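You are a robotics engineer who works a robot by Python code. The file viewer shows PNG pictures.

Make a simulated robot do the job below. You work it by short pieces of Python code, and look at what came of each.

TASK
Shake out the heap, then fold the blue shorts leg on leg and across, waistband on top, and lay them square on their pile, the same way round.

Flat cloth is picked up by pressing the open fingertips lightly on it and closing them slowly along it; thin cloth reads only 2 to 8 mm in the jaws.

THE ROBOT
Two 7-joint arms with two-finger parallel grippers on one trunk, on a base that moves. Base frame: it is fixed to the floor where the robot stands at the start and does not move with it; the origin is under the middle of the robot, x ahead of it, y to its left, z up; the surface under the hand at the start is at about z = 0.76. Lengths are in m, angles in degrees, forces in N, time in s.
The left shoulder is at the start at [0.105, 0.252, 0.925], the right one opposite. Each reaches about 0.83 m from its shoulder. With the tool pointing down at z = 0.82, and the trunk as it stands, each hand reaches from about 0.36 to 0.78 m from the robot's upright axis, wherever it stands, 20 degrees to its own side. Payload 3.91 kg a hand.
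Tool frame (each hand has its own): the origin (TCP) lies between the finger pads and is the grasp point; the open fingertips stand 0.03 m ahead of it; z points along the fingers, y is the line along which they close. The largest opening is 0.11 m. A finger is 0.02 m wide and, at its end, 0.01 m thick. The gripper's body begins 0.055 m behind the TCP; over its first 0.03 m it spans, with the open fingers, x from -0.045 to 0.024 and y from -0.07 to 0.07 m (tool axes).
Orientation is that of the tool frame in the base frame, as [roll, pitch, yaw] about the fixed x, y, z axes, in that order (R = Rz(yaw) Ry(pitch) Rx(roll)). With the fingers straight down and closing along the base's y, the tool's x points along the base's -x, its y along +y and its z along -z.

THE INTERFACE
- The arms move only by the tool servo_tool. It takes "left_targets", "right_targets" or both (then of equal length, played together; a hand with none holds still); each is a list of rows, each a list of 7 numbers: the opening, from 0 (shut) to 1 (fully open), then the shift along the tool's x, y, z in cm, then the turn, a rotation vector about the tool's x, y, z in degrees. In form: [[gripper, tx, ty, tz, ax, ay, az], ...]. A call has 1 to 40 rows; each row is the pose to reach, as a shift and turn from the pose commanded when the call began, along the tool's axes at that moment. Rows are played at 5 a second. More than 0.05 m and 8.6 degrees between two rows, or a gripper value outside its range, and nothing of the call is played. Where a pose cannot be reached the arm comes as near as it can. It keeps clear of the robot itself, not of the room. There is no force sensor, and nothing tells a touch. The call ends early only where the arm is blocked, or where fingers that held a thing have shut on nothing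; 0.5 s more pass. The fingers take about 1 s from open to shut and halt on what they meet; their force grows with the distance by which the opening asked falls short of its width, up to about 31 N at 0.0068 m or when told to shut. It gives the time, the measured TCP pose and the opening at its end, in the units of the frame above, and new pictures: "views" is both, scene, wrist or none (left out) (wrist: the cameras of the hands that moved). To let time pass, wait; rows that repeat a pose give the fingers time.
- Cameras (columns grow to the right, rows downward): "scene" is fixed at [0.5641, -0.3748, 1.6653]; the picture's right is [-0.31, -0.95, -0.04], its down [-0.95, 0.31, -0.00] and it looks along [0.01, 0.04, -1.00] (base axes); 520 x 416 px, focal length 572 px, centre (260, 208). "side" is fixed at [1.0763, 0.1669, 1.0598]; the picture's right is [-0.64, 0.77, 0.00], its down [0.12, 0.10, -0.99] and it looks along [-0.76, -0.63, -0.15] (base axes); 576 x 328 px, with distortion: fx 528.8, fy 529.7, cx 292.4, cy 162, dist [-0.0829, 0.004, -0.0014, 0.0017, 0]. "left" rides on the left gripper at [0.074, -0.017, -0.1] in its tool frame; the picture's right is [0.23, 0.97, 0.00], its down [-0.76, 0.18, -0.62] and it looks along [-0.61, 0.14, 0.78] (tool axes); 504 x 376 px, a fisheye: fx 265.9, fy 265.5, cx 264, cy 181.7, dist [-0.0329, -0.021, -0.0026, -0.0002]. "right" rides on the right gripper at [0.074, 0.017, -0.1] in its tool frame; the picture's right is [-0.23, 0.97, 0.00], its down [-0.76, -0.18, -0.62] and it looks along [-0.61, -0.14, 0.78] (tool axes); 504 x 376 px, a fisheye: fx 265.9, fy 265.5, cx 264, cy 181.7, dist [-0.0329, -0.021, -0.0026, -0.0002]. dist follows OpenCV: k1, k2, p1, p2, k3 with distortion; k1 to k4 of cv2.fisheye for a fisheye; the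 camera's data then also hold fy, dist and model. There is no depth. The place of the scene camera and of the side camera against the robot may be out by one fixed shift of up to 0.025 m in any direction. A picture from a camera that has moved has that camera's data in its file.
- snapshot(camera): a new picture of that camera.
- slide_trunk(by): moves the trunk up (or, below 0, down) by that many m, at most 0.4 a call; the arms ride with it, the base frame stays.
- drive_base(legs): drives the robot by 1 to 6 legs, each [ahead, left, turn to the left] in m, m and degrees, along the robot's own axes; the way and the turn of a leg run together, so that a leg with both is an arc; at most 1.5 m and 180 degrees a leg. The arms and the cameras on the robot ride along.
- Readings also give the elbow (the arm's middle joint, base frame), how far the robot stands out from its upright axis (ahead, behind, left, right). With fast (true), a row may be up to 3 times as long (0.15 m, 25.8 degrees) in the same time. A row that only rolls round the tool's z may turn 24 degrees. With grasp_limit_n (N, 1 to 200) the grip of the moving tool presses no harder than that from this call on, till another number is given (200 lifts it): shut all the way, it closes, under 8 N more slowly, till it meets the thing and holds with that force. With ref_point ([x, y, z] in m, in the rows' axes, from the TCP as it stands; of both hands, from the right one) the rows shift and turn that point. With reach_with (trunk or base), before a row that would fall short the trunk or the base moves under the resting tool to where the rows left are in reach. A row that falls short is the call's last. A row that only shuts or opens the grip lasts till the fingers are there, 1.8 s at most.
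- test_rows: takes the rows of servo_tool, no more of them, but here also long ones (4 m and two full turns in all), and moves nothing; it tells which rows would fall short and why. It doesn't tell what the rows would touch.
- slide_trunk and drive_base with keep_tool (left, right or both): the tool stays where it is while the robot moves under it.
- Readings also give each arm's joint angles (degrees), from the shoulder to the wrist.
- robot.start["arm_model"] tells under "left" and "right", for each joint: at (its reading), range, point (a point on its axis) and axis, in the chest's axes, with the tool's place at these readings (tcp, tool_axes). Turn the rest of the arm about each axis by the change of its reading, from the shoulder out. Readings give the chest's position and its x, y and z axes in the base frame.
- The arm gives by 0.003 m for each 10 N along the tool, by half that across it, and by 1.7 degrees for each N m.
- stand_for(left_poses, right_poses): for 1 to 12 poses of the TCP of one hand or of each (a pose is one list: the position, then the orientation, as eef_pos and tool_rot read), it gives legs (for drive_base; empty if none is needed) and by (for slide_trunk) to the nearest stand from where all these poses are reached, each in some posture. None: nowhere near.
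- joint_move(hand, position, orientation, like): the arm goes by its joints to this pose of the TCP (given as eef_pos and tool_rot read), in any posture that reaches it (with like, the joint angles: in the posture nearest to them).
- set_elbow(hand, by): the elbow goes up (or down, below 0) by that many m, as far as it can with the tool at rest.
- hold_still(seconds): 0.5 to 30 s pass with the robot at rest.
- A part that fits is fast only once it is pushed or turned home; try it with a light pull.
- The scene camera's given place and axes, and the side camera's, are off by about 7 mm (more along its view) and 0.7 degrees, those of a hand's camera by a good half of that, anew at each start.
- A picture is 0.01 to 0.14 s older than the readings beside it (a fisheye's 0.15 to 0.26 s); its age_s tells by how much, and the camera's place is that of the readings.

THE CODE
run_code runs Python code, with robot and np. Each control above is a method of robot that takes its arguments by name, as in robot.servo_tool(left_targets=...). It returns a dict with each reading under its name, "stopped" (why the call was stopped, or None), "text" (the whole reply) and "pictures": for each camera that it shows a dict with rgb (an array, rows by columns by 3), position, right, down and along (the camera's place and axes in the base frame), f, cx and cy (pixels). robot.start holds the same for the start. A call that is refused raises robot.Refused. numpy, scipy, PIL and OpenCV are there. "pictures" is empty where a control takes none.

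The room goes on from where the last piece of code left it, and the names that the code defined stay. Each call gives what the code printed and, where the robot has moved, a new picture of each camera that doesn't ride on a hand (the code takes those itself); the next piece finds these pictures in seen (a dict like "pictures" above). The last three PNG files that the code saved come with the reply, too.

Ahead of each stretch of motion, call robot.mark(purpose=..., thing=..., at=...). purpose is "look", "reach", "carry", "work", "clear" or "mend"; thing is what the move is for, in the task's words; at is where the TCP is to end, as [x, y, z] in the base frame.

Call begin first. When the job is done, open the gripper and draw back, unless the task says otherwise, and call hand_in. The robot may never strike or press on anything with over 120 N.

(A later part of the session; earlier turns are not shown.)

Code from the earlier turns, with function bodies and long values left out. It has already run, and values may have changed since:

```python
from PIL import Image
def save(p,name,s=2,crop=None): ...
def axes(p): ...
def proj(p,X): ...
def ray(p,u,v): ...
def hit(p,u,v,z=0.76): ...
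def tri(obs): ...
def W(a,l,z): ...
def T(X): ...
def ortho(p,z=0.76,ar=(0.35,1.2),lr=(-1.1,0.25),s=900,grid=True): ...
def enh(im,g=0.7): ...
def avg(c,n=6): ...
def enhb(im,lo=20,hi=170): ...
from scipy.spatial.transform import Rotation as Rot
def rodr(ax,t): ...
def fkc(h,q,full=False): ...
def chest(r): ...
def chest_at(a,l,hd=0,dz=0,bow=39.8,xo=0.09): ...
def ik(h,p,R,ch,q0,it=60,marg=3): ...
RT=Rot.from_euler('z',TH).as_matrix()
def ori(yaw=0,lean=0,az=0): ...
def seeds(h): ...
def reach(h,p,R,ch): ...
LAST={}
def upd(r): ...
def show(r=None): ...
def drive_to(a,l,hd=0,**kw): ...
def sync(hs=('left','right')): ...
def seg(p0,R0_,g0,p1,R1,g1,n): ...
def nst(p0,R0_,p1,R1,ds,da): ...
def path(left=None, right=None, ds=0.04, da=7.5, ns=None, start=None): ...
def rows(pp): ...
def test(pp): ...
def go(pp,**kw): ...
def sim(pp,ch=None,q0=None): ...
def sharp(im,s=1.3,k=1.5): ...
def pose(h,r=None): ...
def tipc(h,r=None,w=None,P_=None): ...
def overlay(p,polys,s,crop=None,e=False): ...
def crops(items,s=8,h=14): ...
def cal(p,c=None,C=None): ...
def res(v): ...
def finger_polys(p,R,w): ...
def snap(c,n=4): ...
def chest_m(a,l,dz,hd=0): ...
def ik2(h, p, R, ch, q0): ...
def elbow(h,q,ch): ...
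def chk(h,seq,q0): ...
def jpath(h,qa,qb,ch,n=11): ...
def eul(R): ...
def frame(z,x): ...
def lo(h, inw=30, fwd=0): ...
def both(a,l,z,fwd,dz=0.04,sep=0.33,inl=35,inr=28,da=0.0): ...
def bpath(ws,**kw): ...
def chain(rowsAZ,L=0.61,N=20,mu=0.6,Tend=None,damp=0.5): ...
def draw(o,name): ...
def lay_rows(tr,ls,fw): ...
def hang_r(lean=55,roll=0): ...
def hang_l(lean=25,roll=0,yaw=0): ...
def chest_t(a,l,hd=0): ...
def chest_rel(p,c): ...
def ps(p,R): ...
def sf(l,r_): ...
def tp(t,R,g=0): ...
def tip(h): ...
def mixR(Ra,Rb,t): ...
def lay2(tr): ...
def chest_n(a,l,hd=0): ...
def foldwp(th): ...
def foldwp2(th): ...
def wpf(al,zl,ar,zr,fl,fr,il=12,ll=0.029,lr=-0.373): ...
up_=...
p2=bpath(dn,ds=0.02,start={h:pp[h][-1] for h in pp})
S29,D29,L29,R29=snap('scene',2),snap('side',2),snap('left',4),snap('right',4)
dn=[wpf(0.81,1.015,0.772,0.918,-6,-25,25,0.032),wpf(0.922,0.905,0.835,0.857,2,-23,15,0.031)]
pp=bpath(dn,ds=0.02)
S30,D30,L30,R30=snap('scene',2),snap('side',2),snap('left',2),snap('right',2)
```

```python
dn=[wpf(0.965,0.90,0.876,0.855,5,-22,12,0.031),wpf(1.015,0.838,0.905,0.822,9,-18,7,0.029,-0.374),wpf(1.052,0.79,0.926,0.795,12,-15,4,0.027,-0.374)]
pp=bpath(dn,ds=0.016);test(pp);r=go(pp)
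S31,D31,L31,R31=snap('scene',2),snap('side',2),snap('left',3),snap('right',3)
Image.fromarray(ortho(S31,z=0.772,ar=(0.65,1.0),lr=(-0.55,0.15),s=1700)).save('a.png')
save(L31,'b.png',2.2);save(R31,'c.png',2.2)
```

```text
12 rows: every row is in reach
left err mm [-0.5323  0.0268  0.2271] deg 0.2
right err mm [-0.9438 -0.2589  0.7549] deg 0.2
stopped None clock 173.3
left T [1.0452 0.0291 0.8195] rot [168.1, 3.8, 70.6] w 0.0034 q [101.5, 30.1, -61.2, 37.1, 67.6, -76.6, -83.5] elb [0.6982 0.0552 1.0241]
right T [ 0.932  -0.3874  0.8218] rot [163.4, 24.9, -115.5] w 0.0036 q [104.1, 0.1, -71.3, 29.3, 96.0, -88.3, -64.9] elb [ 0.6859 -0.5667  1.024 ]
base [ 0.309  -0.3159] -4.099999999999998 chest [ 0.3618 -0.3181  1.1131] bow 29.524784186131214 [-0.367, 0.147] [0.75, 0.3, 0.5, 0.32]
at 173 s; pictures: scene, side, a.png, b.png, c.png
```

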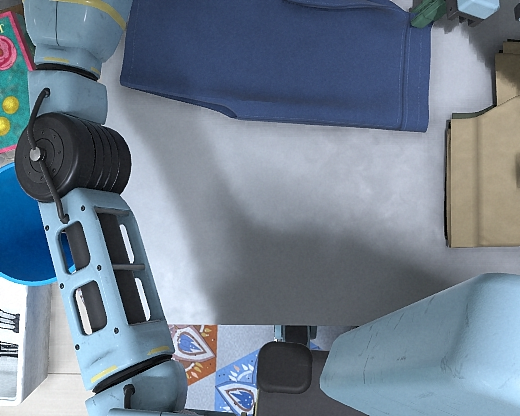

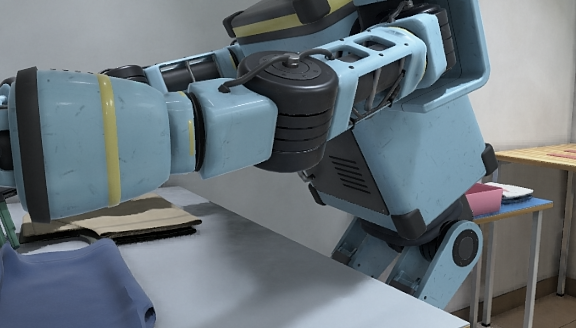

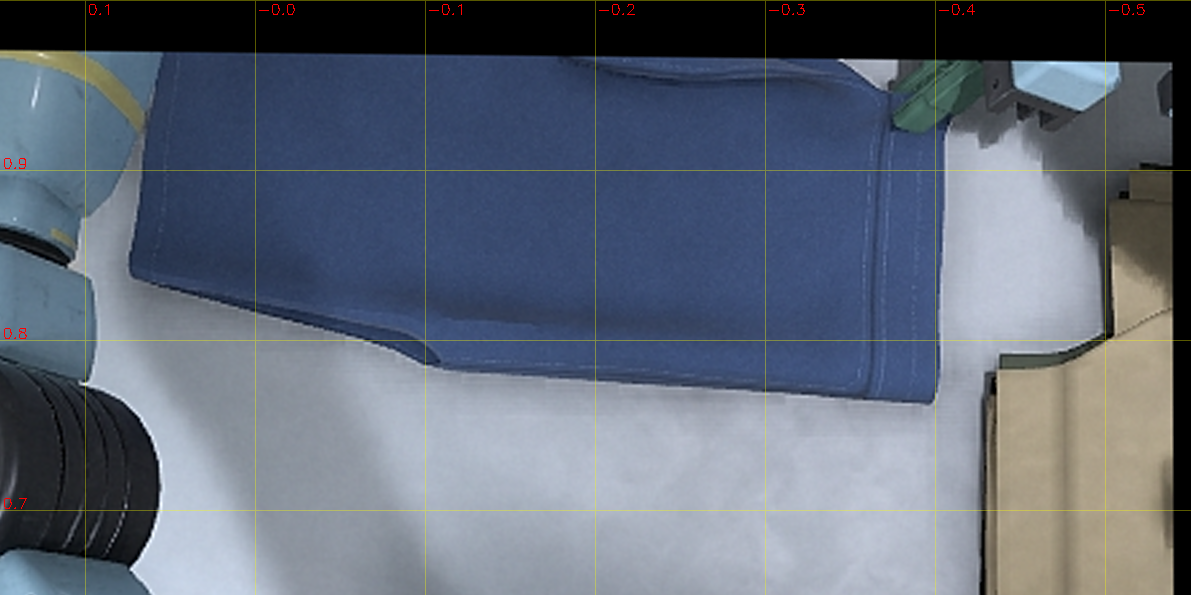

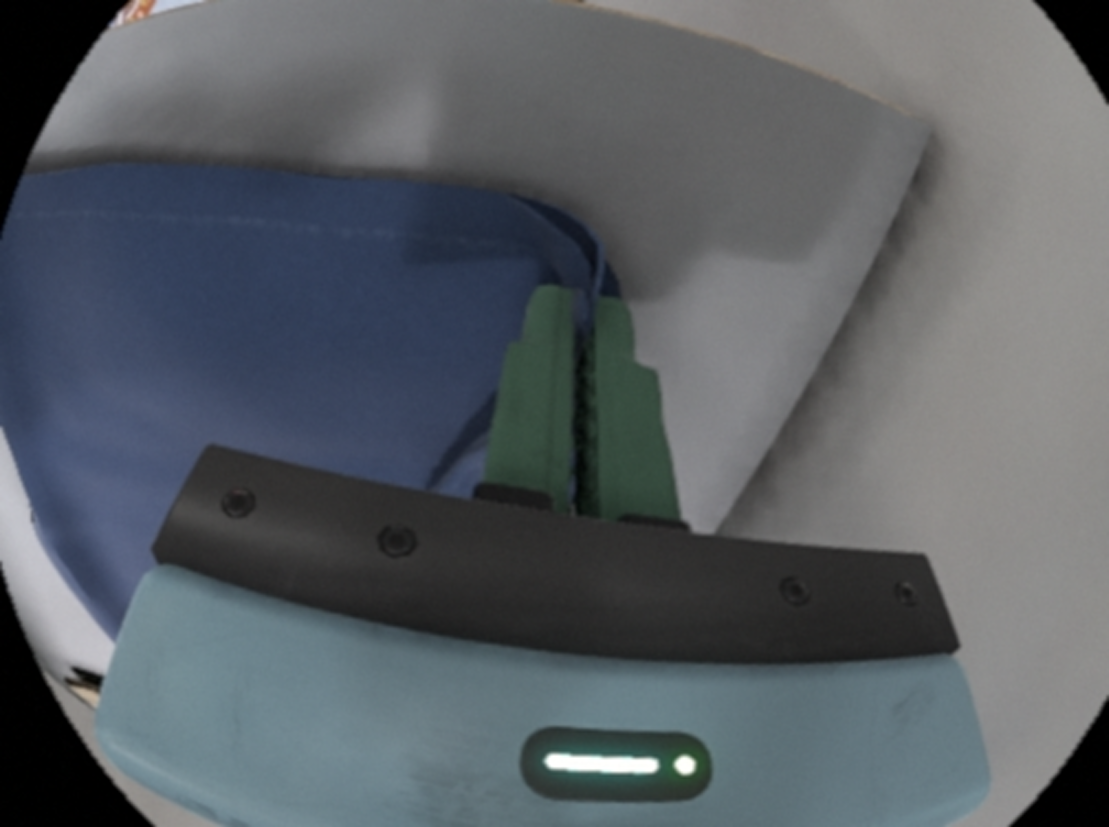

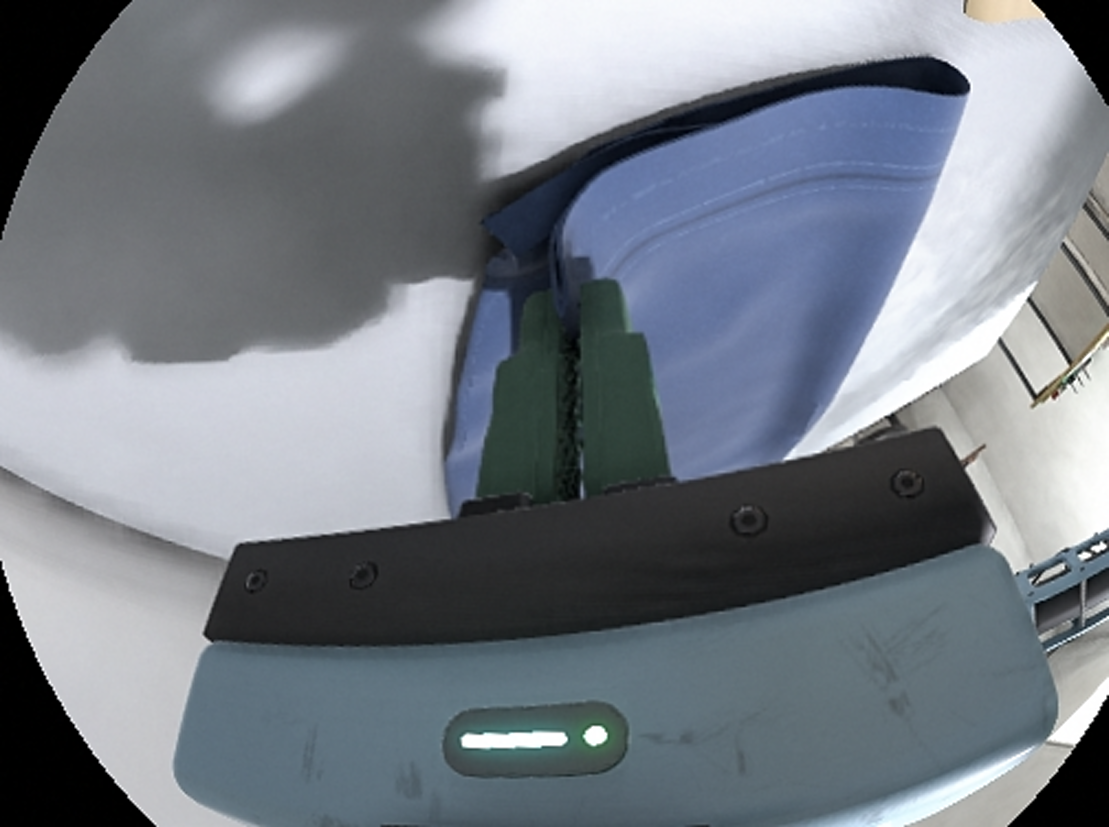

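```python
def w2(al,zl,ar,zr,fl,fr,g,il=4,ir=26,ll=0.027,lr=-0.374): return tp((al,ll,zl),lo('left',il,fl),g),tp((ar,lr,zr),lo('right',ir,fr),g)
pp=bpath([w2(1.052,0.79,0.926,0.795,12,-14,0.12),w2(1.066,0.79,0.940,0.795,17,-8,0.35),w2(1.085,0.793,0.958,0.798,24,0,0.35),w2(1.06,0.85,0.945,0.85,22,2,0.45,8,24,0.035,-0.385),w2(0.96,0.93,0.89,0.90,12,5,0.6,15,20,0.03,-0.40)],ns=[2,3,2,2,3])
sim(pp);test(pp)
robot.mark(purpose='clear',thing='side seam of the blue shorts, folded leg on leg',at=[float(v) for v in pp['left'][-1][0]])
r=go(pp)
S32,D32,L32,R32=snap('scene',3),snap('side',3),snap('left',6),snap('right',4)
Image.fromarray(ortho(L32,z=0.772,ar=(0.70,1.15),lr=(-0.55,0.15),s=1700)).save('a.png')
Image.fromarray(ortho(R32,z=0.772,ar=(0.70,1.15),lr=(-0.55,0.15),s=1700)).save('b.png')
save(R32,'c.png',2.2)
```

```text
left max err 0.0001 at 3 q end [101.  52. -52.  76.  83. -92. -69.]
right max err 0.0002 at 2 q end [109.  23. -73.  83.  87. -82. -38.]
12 rows: every row is in reach
left err mm [-0.3987  0.1703 -0.0445] deg 0.2
right err mm [ 0.0793 -0.4599 -0.3835] deg 0.3
stopped None clock 176.4
left T [0.9536 0.0379 0.9583] rot [167.5, 14.5, 68.5] w 0.0663 q [101.2, 52.9, -53.3, 76.2, 82.9, -91.5, -68.6] elb [0.6299 0.1661 1.051 ]
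right T [ 0.8876 -0.4107  0.9277] rot [-174.9, 20.0, -106.8] w 0.0665 q [110.7, 23.9, -76.1, 82.9, 88.9, -80.2, -37.7] elb [ 0.6666 -0.7017  1.062 ]
base [ 0.3091 -0.3159] -4.099999999999998 chest [ 0.3623 -0.3177  1.113 ] bow 29.544540042782863 [-0.367, 0.147] [0.66, 0.3, 0.58, 0.44]
at 176 s; pictures: scene, side, a.png, b.png, c.png
```

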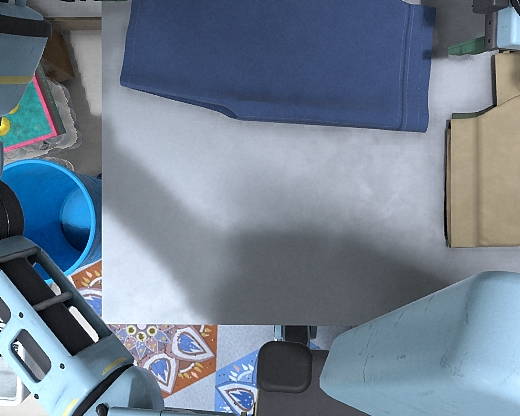

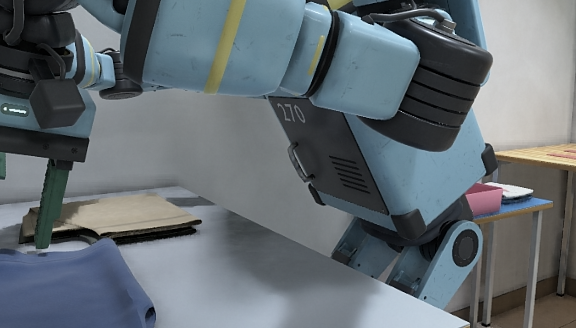

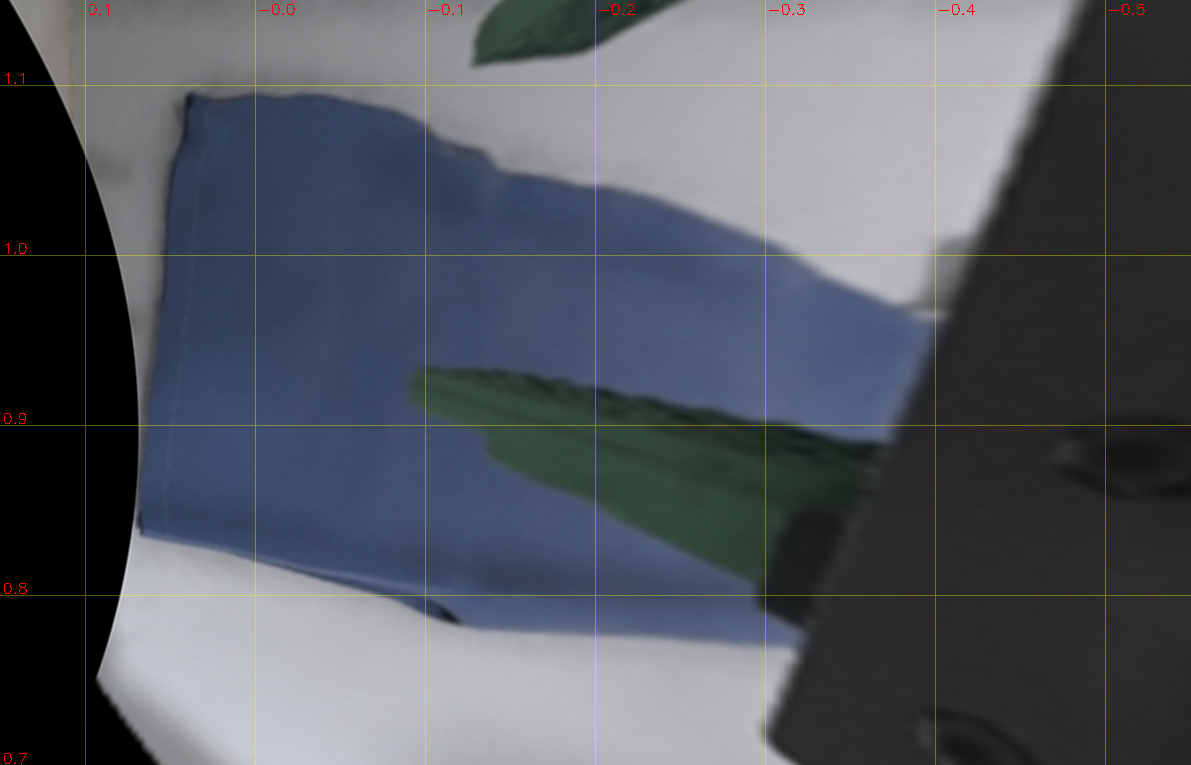

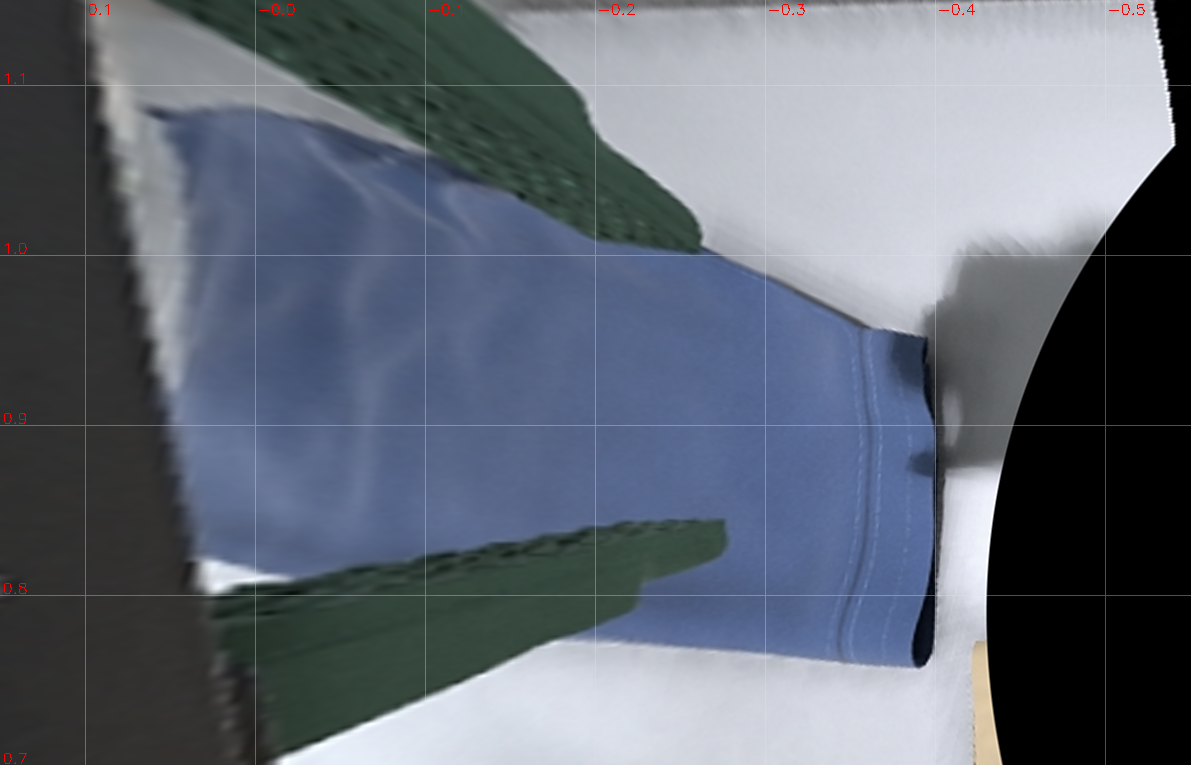

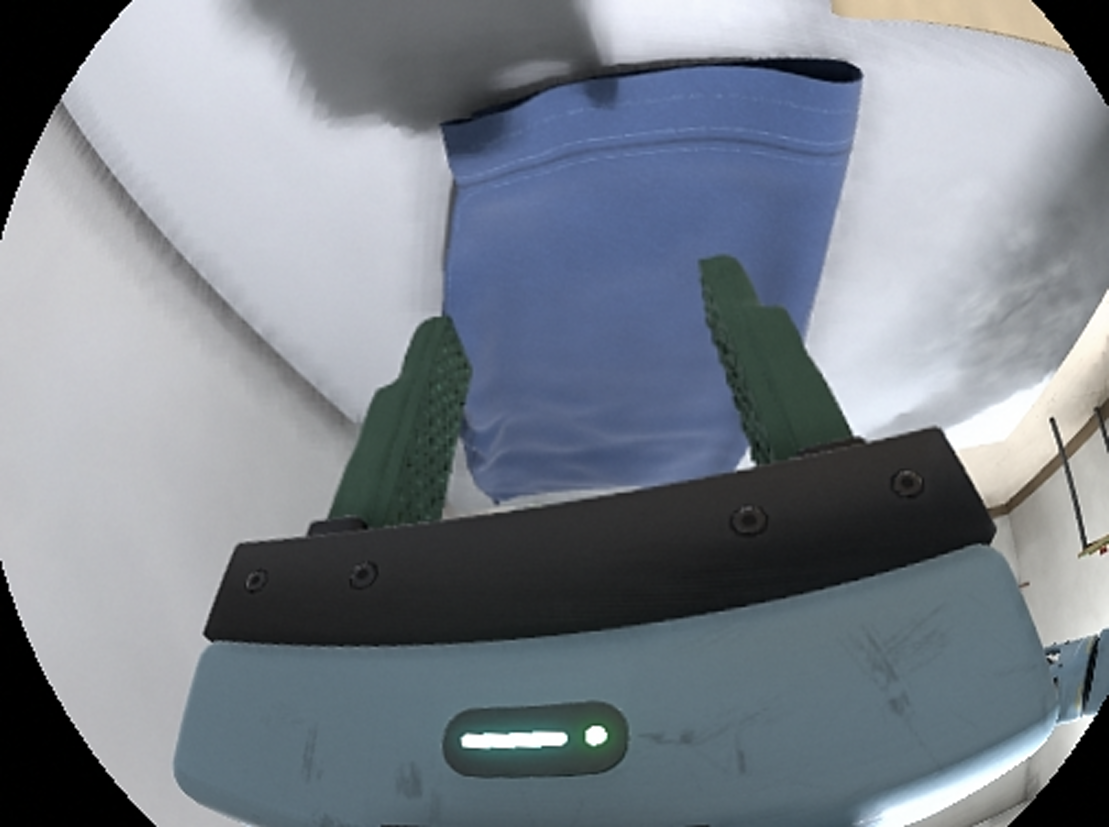

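```python
def pinch_pose(inner,w,lean,yaw,side=1,fwd=0):
    # inner: table xyz of the pad corner of the finger that stands on the cloth; side=+1: that finger is at tool +y
    R=RT@Rot.from_euler('z',yaw,degrees=True).as_matrix()@rodr([0,-1,0],np.radians(fwd))@RT.T@ori(0,lean,90*side)
    t=W(*inner)-side*w/2*R[:,1]
    return (T(t-0.03*R[:,2]),R,w/0.11)
pl=pinch_pose((0.86,-0.346,0.81),0.062,7,-2)
pp=path(left=[((0.90,-0.20,0.93),ori(-40,5,0),0.58),pl],right=[((0.86,-0.52,0.94),lo('right',15,10),0.6),((0.85,-0.57,0.93),lo('right',12,12),0.6)],da=8.3)
q=sim(pp);test(pp);print(elbow('right',q['right'],chest(LAST)),pl[0])
```

```text
left max err 0.0000 at 0 q end [  98.   -3.  -70.   64.   58. -105.   62.]
right max err 0.0001 at 12 q end [110.  48. -76. 101.  85. -81. -43.]
13 rows: every row is in reach
[ 0.5856 -0.8159  1.0712] [ 0.8588 -0.3804  0.836 ]
at 176 s; pictures: scene, side
```

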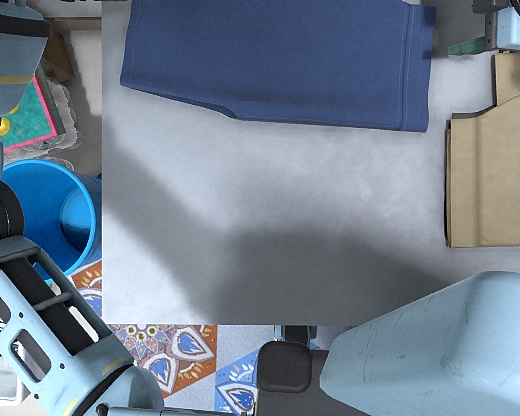

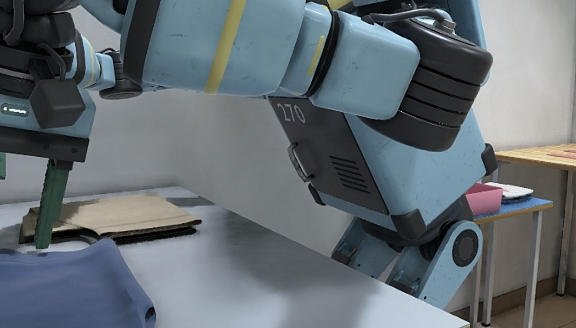

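```python
pp=path(left=[((0.90,-0.20,0.93),ori(-40,5,0),0.58),pl],right=[((0.94,-0.52,0.93),lo('right',14,8),0.6),((0.96,-0.585,0.92),lo('right',10,10),0.6)],da=8.3)
q=sim(pp);test(pp);print(elbow('right',q['right'],chest(LAST)))
robot.mark(purpose='reach',thing='waistband of the blue shorts',at=[float(v) for v in W(0.86,-0.38,0.795)])
r=go(pp)
L33,R33=snap('left',6),snap('right',4)
pg_=pinch_pose((0.86,-0.346,0.768),0.062,7,-2)
fp=finger_polys(W(*pg_[0]),pg_[1],0.062)[::3]
Image.fromarray(overlay(L33,fp,3.2,(90,0,450,240))).save('a.png')
Image.fromarray(overlay(R33,fp,3.2,(90,0,450,240))).save('b.png')
```

```text
left max err 0.0000 at 0 q end [  98.   -3.  -70.   64.   58. -105.   62.]
right max err 0.0002 at 12 q end [113.  32. -78.  67.  85. -82. -62.]
13 rows: every row is in reach
[ 0.6464 -0.7426  1.0768]
left err mm [-0.6926  1.3875  0.1016] deg 0.2
right err mm [-0.2574  0.2469  0.5   ] deg 0.2
stopped None clock 179.5
left T [ 0.8581 -0.379   0.8361] rot [173.1, 0.1, 159.7] w 0.0632 q [99.7, -2.4, -72.1, 64.5, 60.8, -103.4, 63.8] elb [ 0.7082 -0.1333  0.9991]
right T [ 0.9597 -0.5848  0.9205] rot [-169.9, 9.9, -106.5] w 0.0665 q [113.1, 31.9, -77.4, 66.5, 85.2, -82.6, -61.7] elb [ 0.6466 -0.743   1.0761]
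base [ 0.309  -0.3158] -4.099999999999998 chest [ 0.3621 -0.3173  1.1126] bow 29.557712759012155 [-0.367, 0.147] [0.72, 0.3, 0.31, 0.48]
at 180 s; pictures: scene, side, a.png, b.png
```

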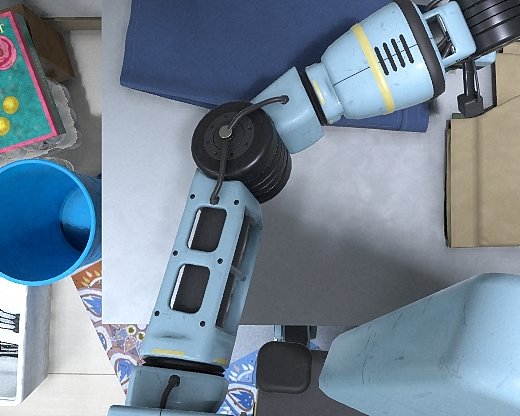

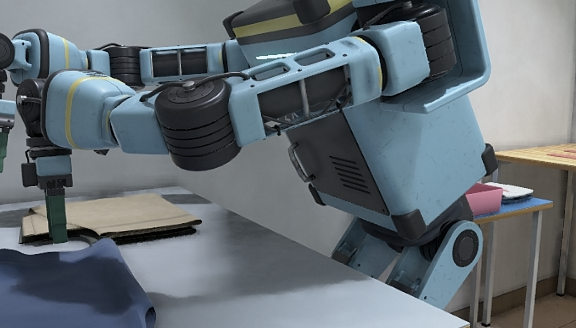

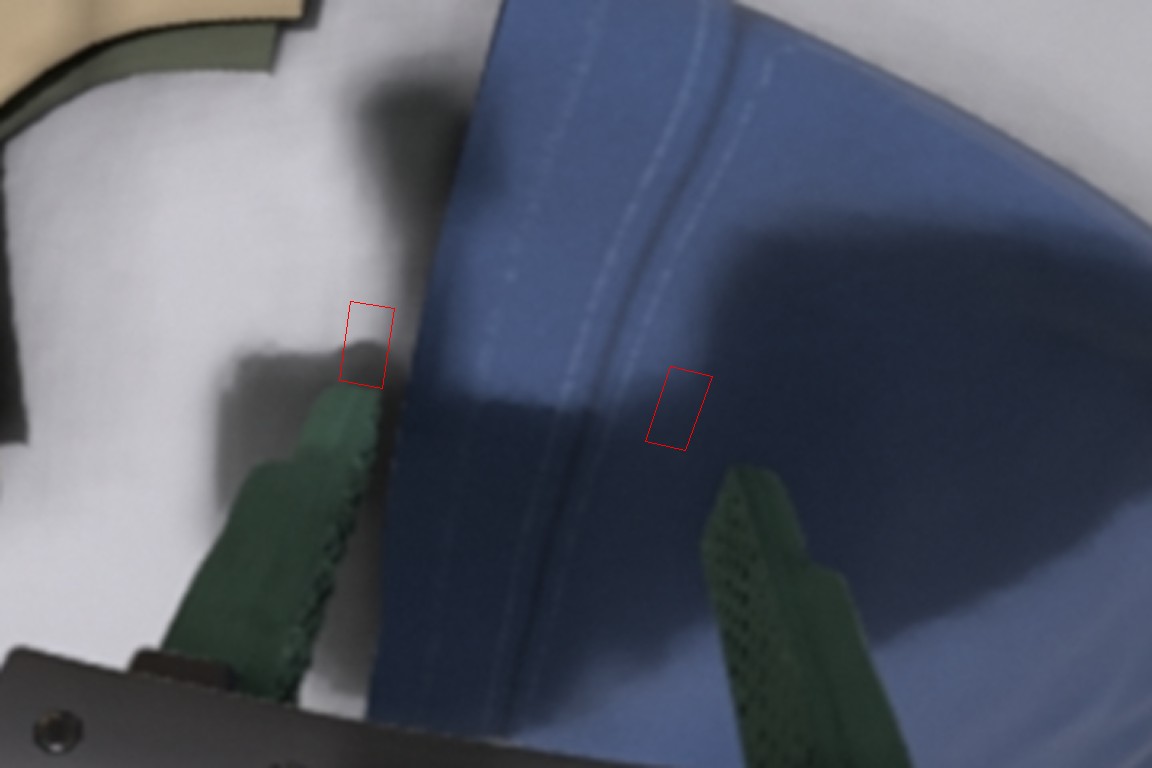

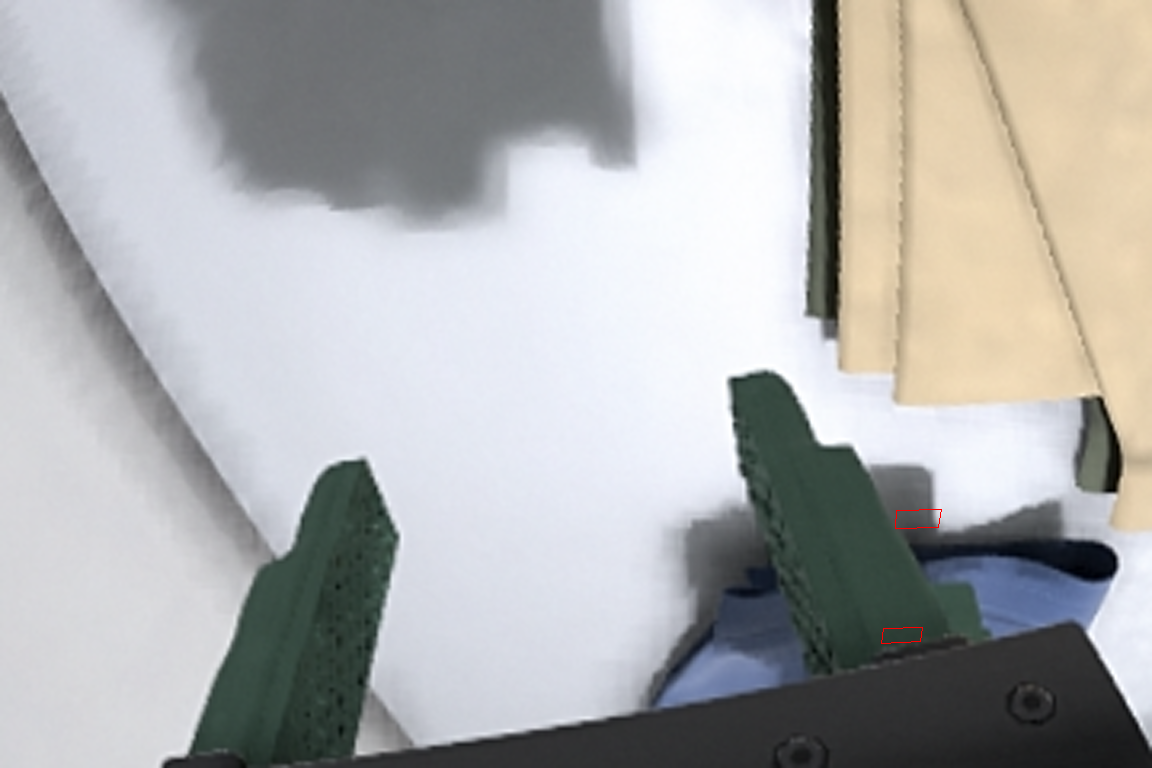

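```python
inn=(0.86,-0.347,0.769)
pp=path(left=[pinch_pose((0.86,-0.347,0.78),0.063,7,-2),pinch_pose(inn,0.063,7,-2)],ns=[1,2]);r=go(pp)
L34=snap('left',3)
ws=[pinch_pose(inn,w,ln,-2) for w,ln in((0.056,7.5),(0.049,8),(0.042,9),(0.035,10),(0.028,11),(0.021,12),(0.014,12))]
ws+=[(ws[-1][0],ws[-1][1],0.05),(ws[-1][0],ws[-1][1],0.0),(ws[-1][0],ws[-1][1],0.0)]
pp=path(left=ws,ns=[1]*len(ws));r=go(pp)
L35,R35=snap('left',4),snap('right',3)
save(L34['rgb'][0:240,90:450],'a.png',2.5);save(L35['rgb'][0:240,90:450],'b.png',3.2)
```

```text
left err mm [-0.4555  0.3219  4.2625] deg 0.4
stopped None clock 180.4
left T [ 0.8583 -0.3816  0.7992] rot [173.4, 0.2, 159.6] w 0.0627 q [97.4, -3.0, -74.9, 61.3, 59.7, -98.5, 62.6] elb [ 0.7033 -0.1369  0.9859]
right T [ 0.9588 -0.5847  0.9208] rot [-169.8, 9.8, -106.5] w 0.0665 q [113.0, 31.8, -77.5, 66.5, 85.2, -82.5, -61.7] elb [ 0.6461 -0.742   1.0759]
base [ 0.309  -0.3158] -4.099999999999998 chest [ 0.361  -0.3177  1.1135] bow 29.45237900999347 [-0.367, 0.147] [0.72, 0.3, 0.31, 0.48]
left err mm [-0.6039 -0.5361  3.611 ] deg 0.2
stopped None clock 182.5
left T [ 0.8589 -0.3606  0.8005] rot [167.9, -0.1, 159.4] w 0.0082 q [98.1, -2.3, -76.5, 61.8, 59.0, -102.6, 62.3] elb [ 0.7048 -0.1322  0.9891]
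right T [ 0.959  -0.585   0.9204] rot [-169.8, 9.9, -106.5] w 0.0665 q [113.0, 31.8, -77.4, 66.5, 85.2, -82.6, -61.7] elb [ 0.6461 -0.742   1.0759]
base [ 0.309  -0.3159] -4.099999999999998 chest [ 0.3615 -0.3181  1.1133] bow 29.478702179281086 [-0.367, 0.147] [0.72, 0.3, 0.31, 0.48]
at 183 s; pictures: scene, side, a.png, b.png
```

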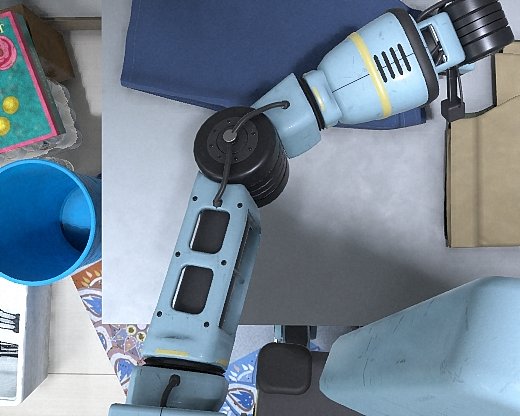

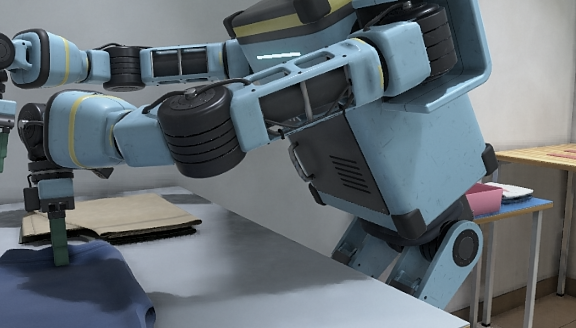

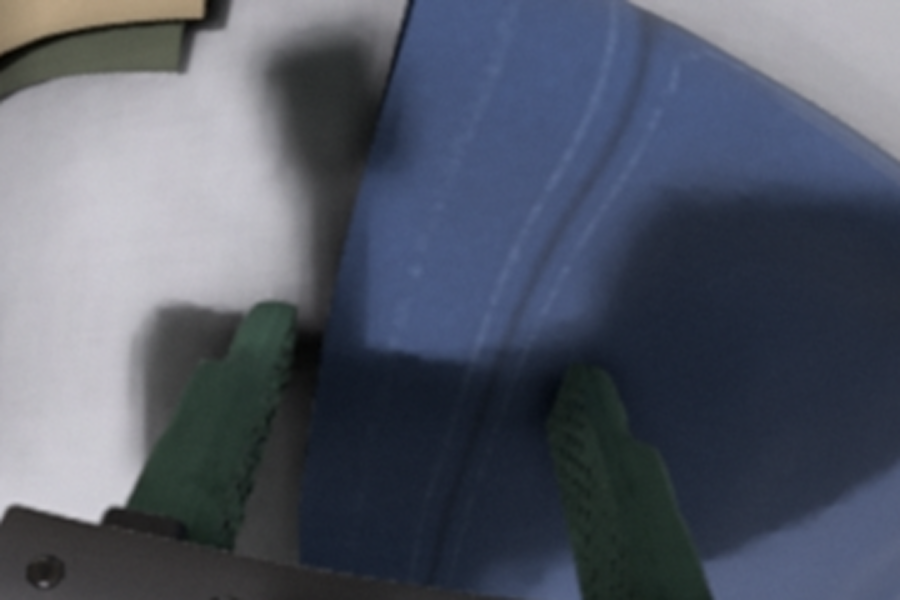

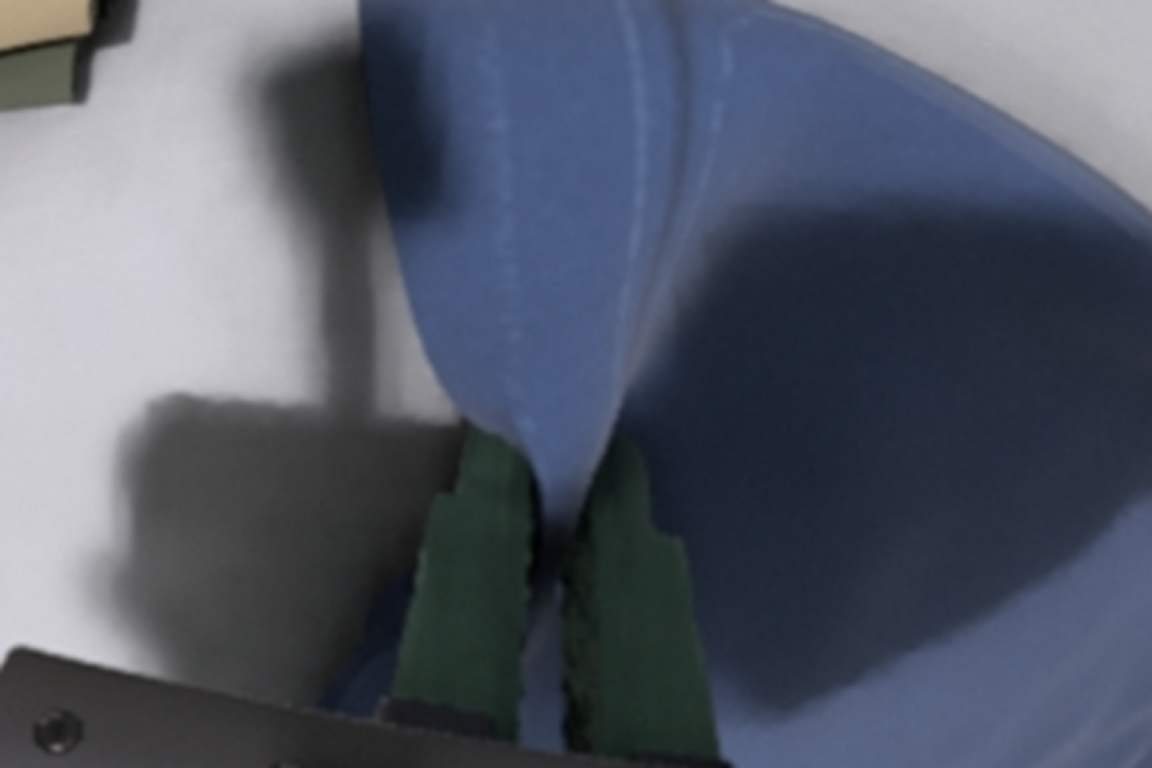

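```python
def aw(s,h,lean,yaw,g=0,fwd=0,da=0):
    R=RT@Rot.from_euler('z',yaw,degrees=True).as_matrix()@rodr([0,-1,0],np.radians(fwd))@RT.T@ori(0,lean,90)
    return tp((0.86+0.07*(s-0.053)+da,-0.405+0.9976*s,0.772+h),R,g)
print(tip('left'))
up_=[aw(0.058,0.02,12,-2),aw(0.095,0.085,10,-3,fwd=3),aw(0.165,0.155,6,-4,fwd=6),aw(0.25,0.195,0,-4,fwd=8)]
pp=path(left=up_,ds=0.022);sim(pp);test(pp)
robot.mark(purpose='work',thing='fold the blue shorts across, waistband on top',at=[float(v) for v in W(*aw(0.435,0.025,-20,-6)[0])])
r=go(pp)
S36,D36,L36,R36=snap('scene',2),snap('side',2),snap('left',2),snap('right',3)
save(L36,'a.png',2);save(R36,'b.png',2)
```

```text
[ 0.8598 -0.3538  0.7675]
left max err 0.0002 at 1 q end [ 105.   35.  -56.   99.   74. -113.   56.]
16 rows: every row is in reach
left err mm [-0.3776  0.3645 -0.008 ] deg 0.2
stopped None clock 186.4
left T [ 0.8692 -0.1549  0.9967] rot [180.0, 7.8, 157.7] w 0.0078 q [117.7, 39.3, -73.8, 99.2, 84.2, -101.2, 58.6] elb [0.6865 0.0997 1.1039]
right T [ 0.9598 -0.5849  0.9199] rot [-169.9, 9.9, -106.5] w 0.0665 q [112.9, 31.8, -77.5, 66.4, 85.2, -82.5, -61.7] elb [ 0.6461 -0.742   1.0759]
base [ 0.309  -0.3158] -4.099999999999998 chest [ 0.3617 -0.3179  1.1138] bow 29.472120746317795 [-0.367, 0.147] [0.72, 0.3, 0.52, 0.48]
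at 187 s; pictures: scene, side, a.png, b.png
```

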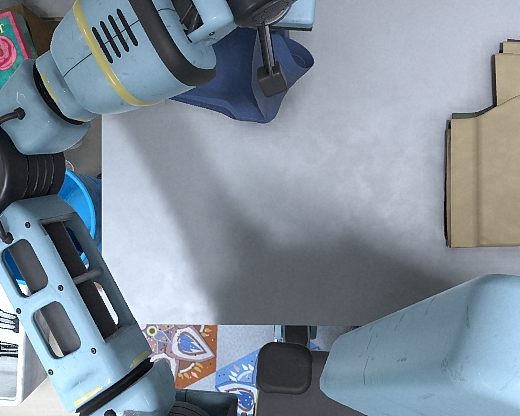

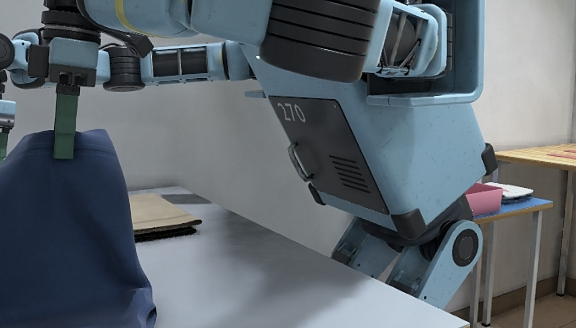

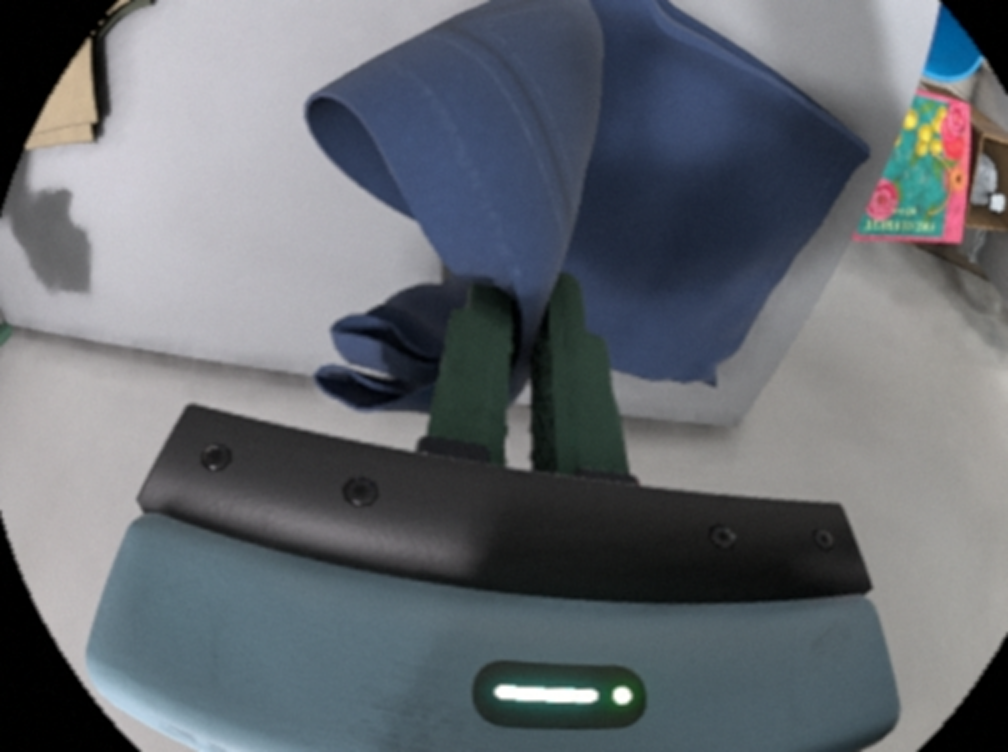

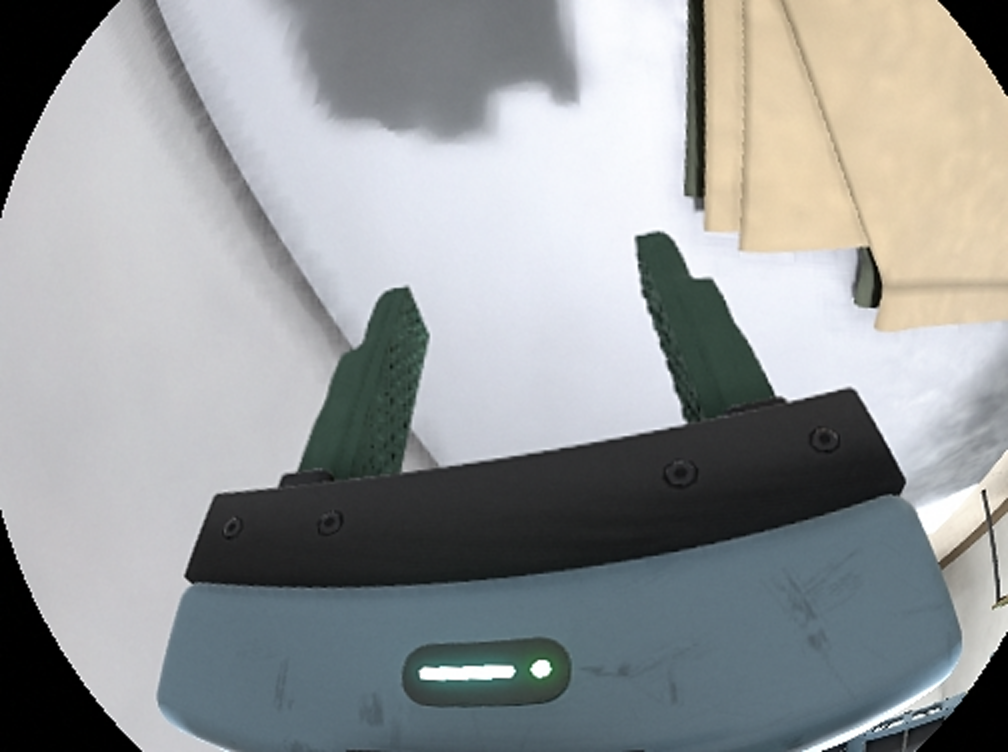

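```python
dn=[aw(0.295,0.18,-4,-5,fwd=7),aw(0.37,0.10,-12,-6,fwd=4),aw(0.435,0.028,-20,-6)]
pp=path(left=dn,ds=0.018);test(pp);r=go(pp)
S37,D37,L37=snap('scene',2),snap('side',2),snap('left',4)
save(L37,'a.png',2.2)
Image.fromarray(ortho(S37,z=0.78,ar=(0.65,1.0),lr=(-0.35,0.2),s=2000)).save('b.png')
```

```text
16 rows: every row is in reach
left err mm [-0.8011  0.2381 -0.3908] deg 0.2
stopped None clock 190.6
left T [0.887  0.0394 0.8278] rot [-159.9, -0.1, 155.7] w 0.0075 q [95.1, 59.3, -70.0, 78.5, 97.9, -81.2, 13.7] elb [0.5986 0.1897 1.0319]
right T [ 0.9598 -0.5848  0.92  ] rot [-169.9, 9.9, -106.5] w 0.0665 q [113.1, 31.8, -77.4, 66.5, 85.2, -82.6, -61.6] elb [ 0.6464 -0.7428  1.076 ]
base [ 0.309  -0.3158] -4.099999999999998 chest [ 0.3621 -0.3178  1.1128] bow 29.557712759012155 [-0.367, 0.147] [0.72, 0.3, 0.59, 0.48]
at 191 s; pictures: scene, side, a.png, b.png
```

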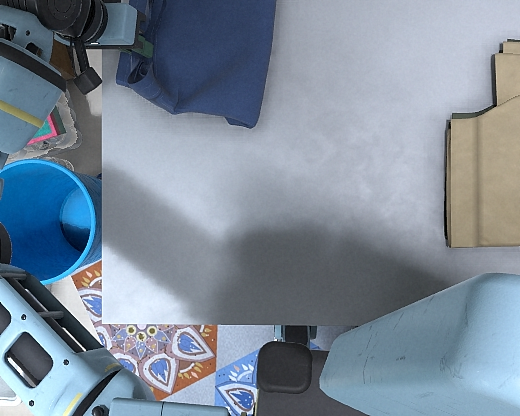

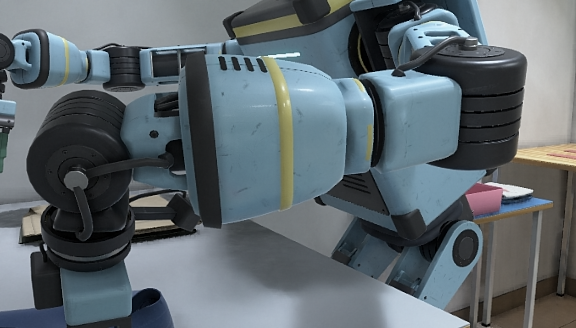

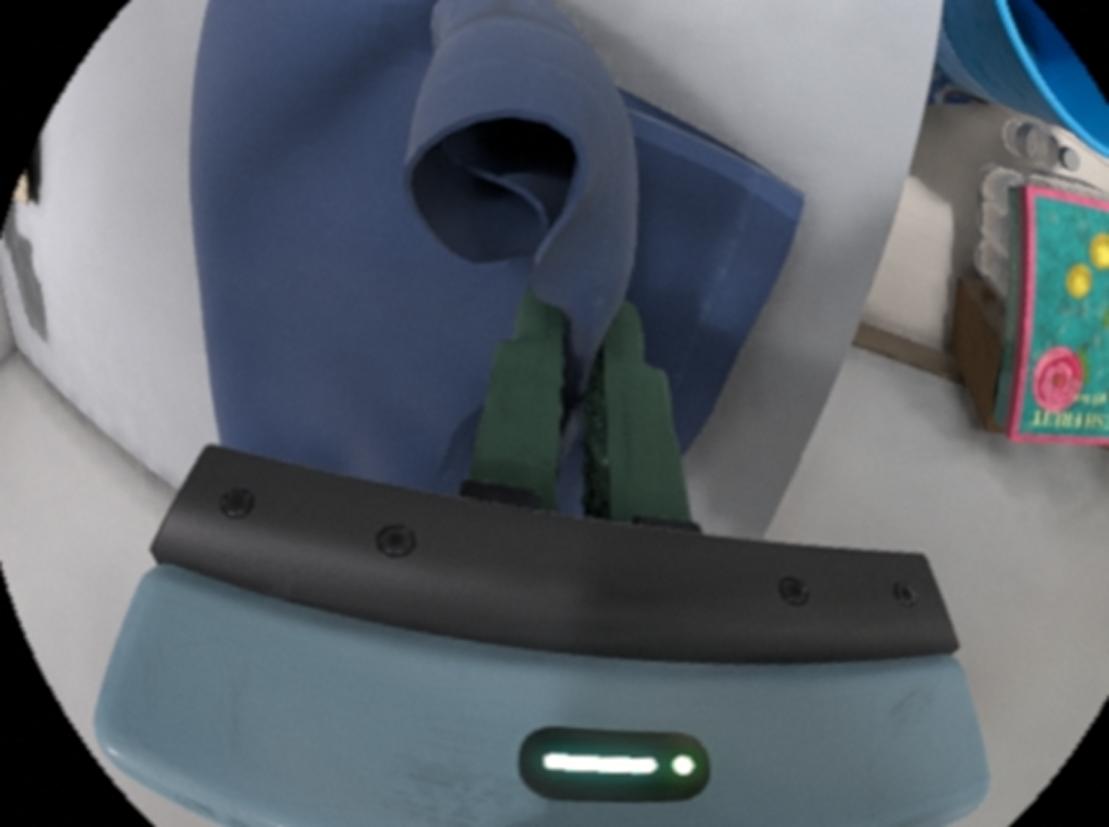

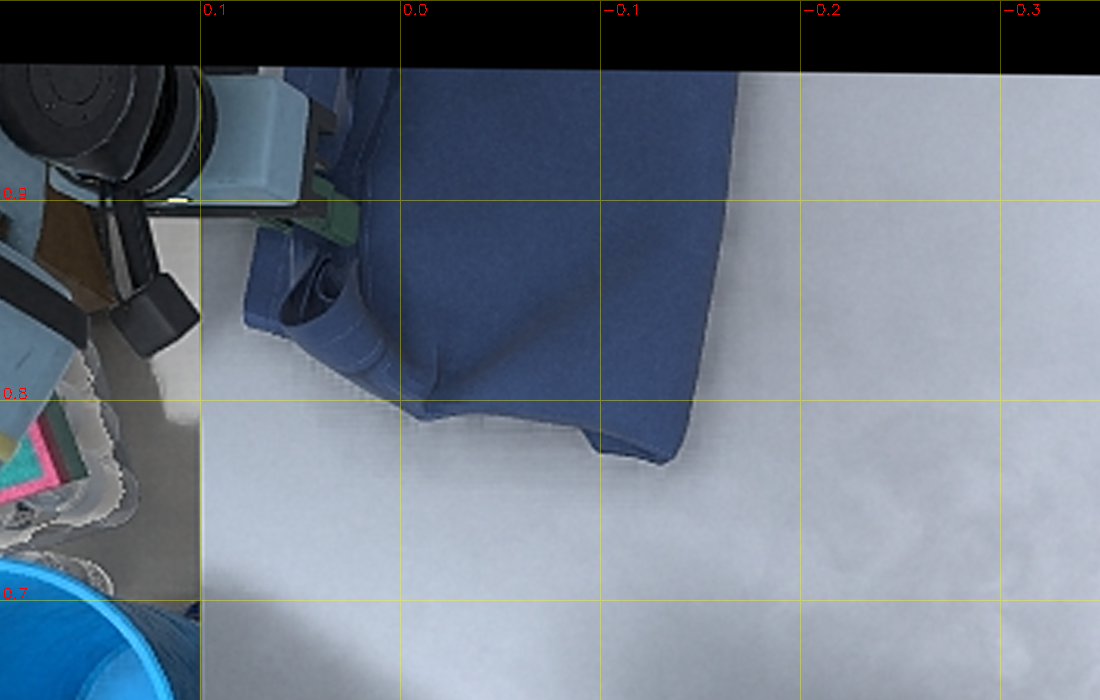

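```python
ws=[aw(0.44,0.026,-38,-6),aw(0.445,0.027,-40,-6,0.3),aw(0.485,0.03,-40,-6,0.35),aw(0.52,0.045,-38,-6,0.35),aw(0.50,0.12,-25,-6,0.5,fwd=3),aw(0.42,0.17,-8,-6,0.65,fwd=6)]
pp=path(left=ws,ns=[3,3,3,2,3,3]);sim(pp);test(pp)
robot.mark(purpose='clear',thing='waistband of the blue shorts',at=[float(v) for v in pp['left'][-1][0]])
r=go(pp)
S38,D38,L38=snap('scene',3),snap('side',3),snap('left',8)
save(L38,'a.png',2.2)
Image.fromarray(ortho(L38,z=0.78,ar=(0.70,1.15),lr=(-0.35,0.2),s=2000)).save('b.png')
```

```text
left max err 0.0001 at 11 q end [111.  61. -69.  93.  91. -95.  29.]
17 rows: every row is in reach
left err mm [-0.751   0.2828  0.4547] deg 0.4
stopped None clock 194.9
left T [0.8823 0.0188 0.972 ] rot [-172.2, 6.1, 155.9] w 0.0714 q [110.6, 60.7, -68.2, 93.0, 90.1, -95.0, 29.8] elb [0.6034 0.1945 1.0858]
right T [ 0.9598 -0.5849  0.9198] rot [-169.9, 9.9, -106.5] w 0.0665 q [113.0, 31.8, -77.5, 66.4, 85.2, -82.5, -61.7] elb [ 0.6464 -0.742   1.0759]
base [ 0.309  -0.3159] -4.099999999999998 chest [ 0.3618 -0.3178  1.1135] bow 29.491866327510706 [-0.367, 0.147] [0.72, 0.3, 0.6, 0.48]
at 195 s; pictures: scene, side, a.png, b.png
```

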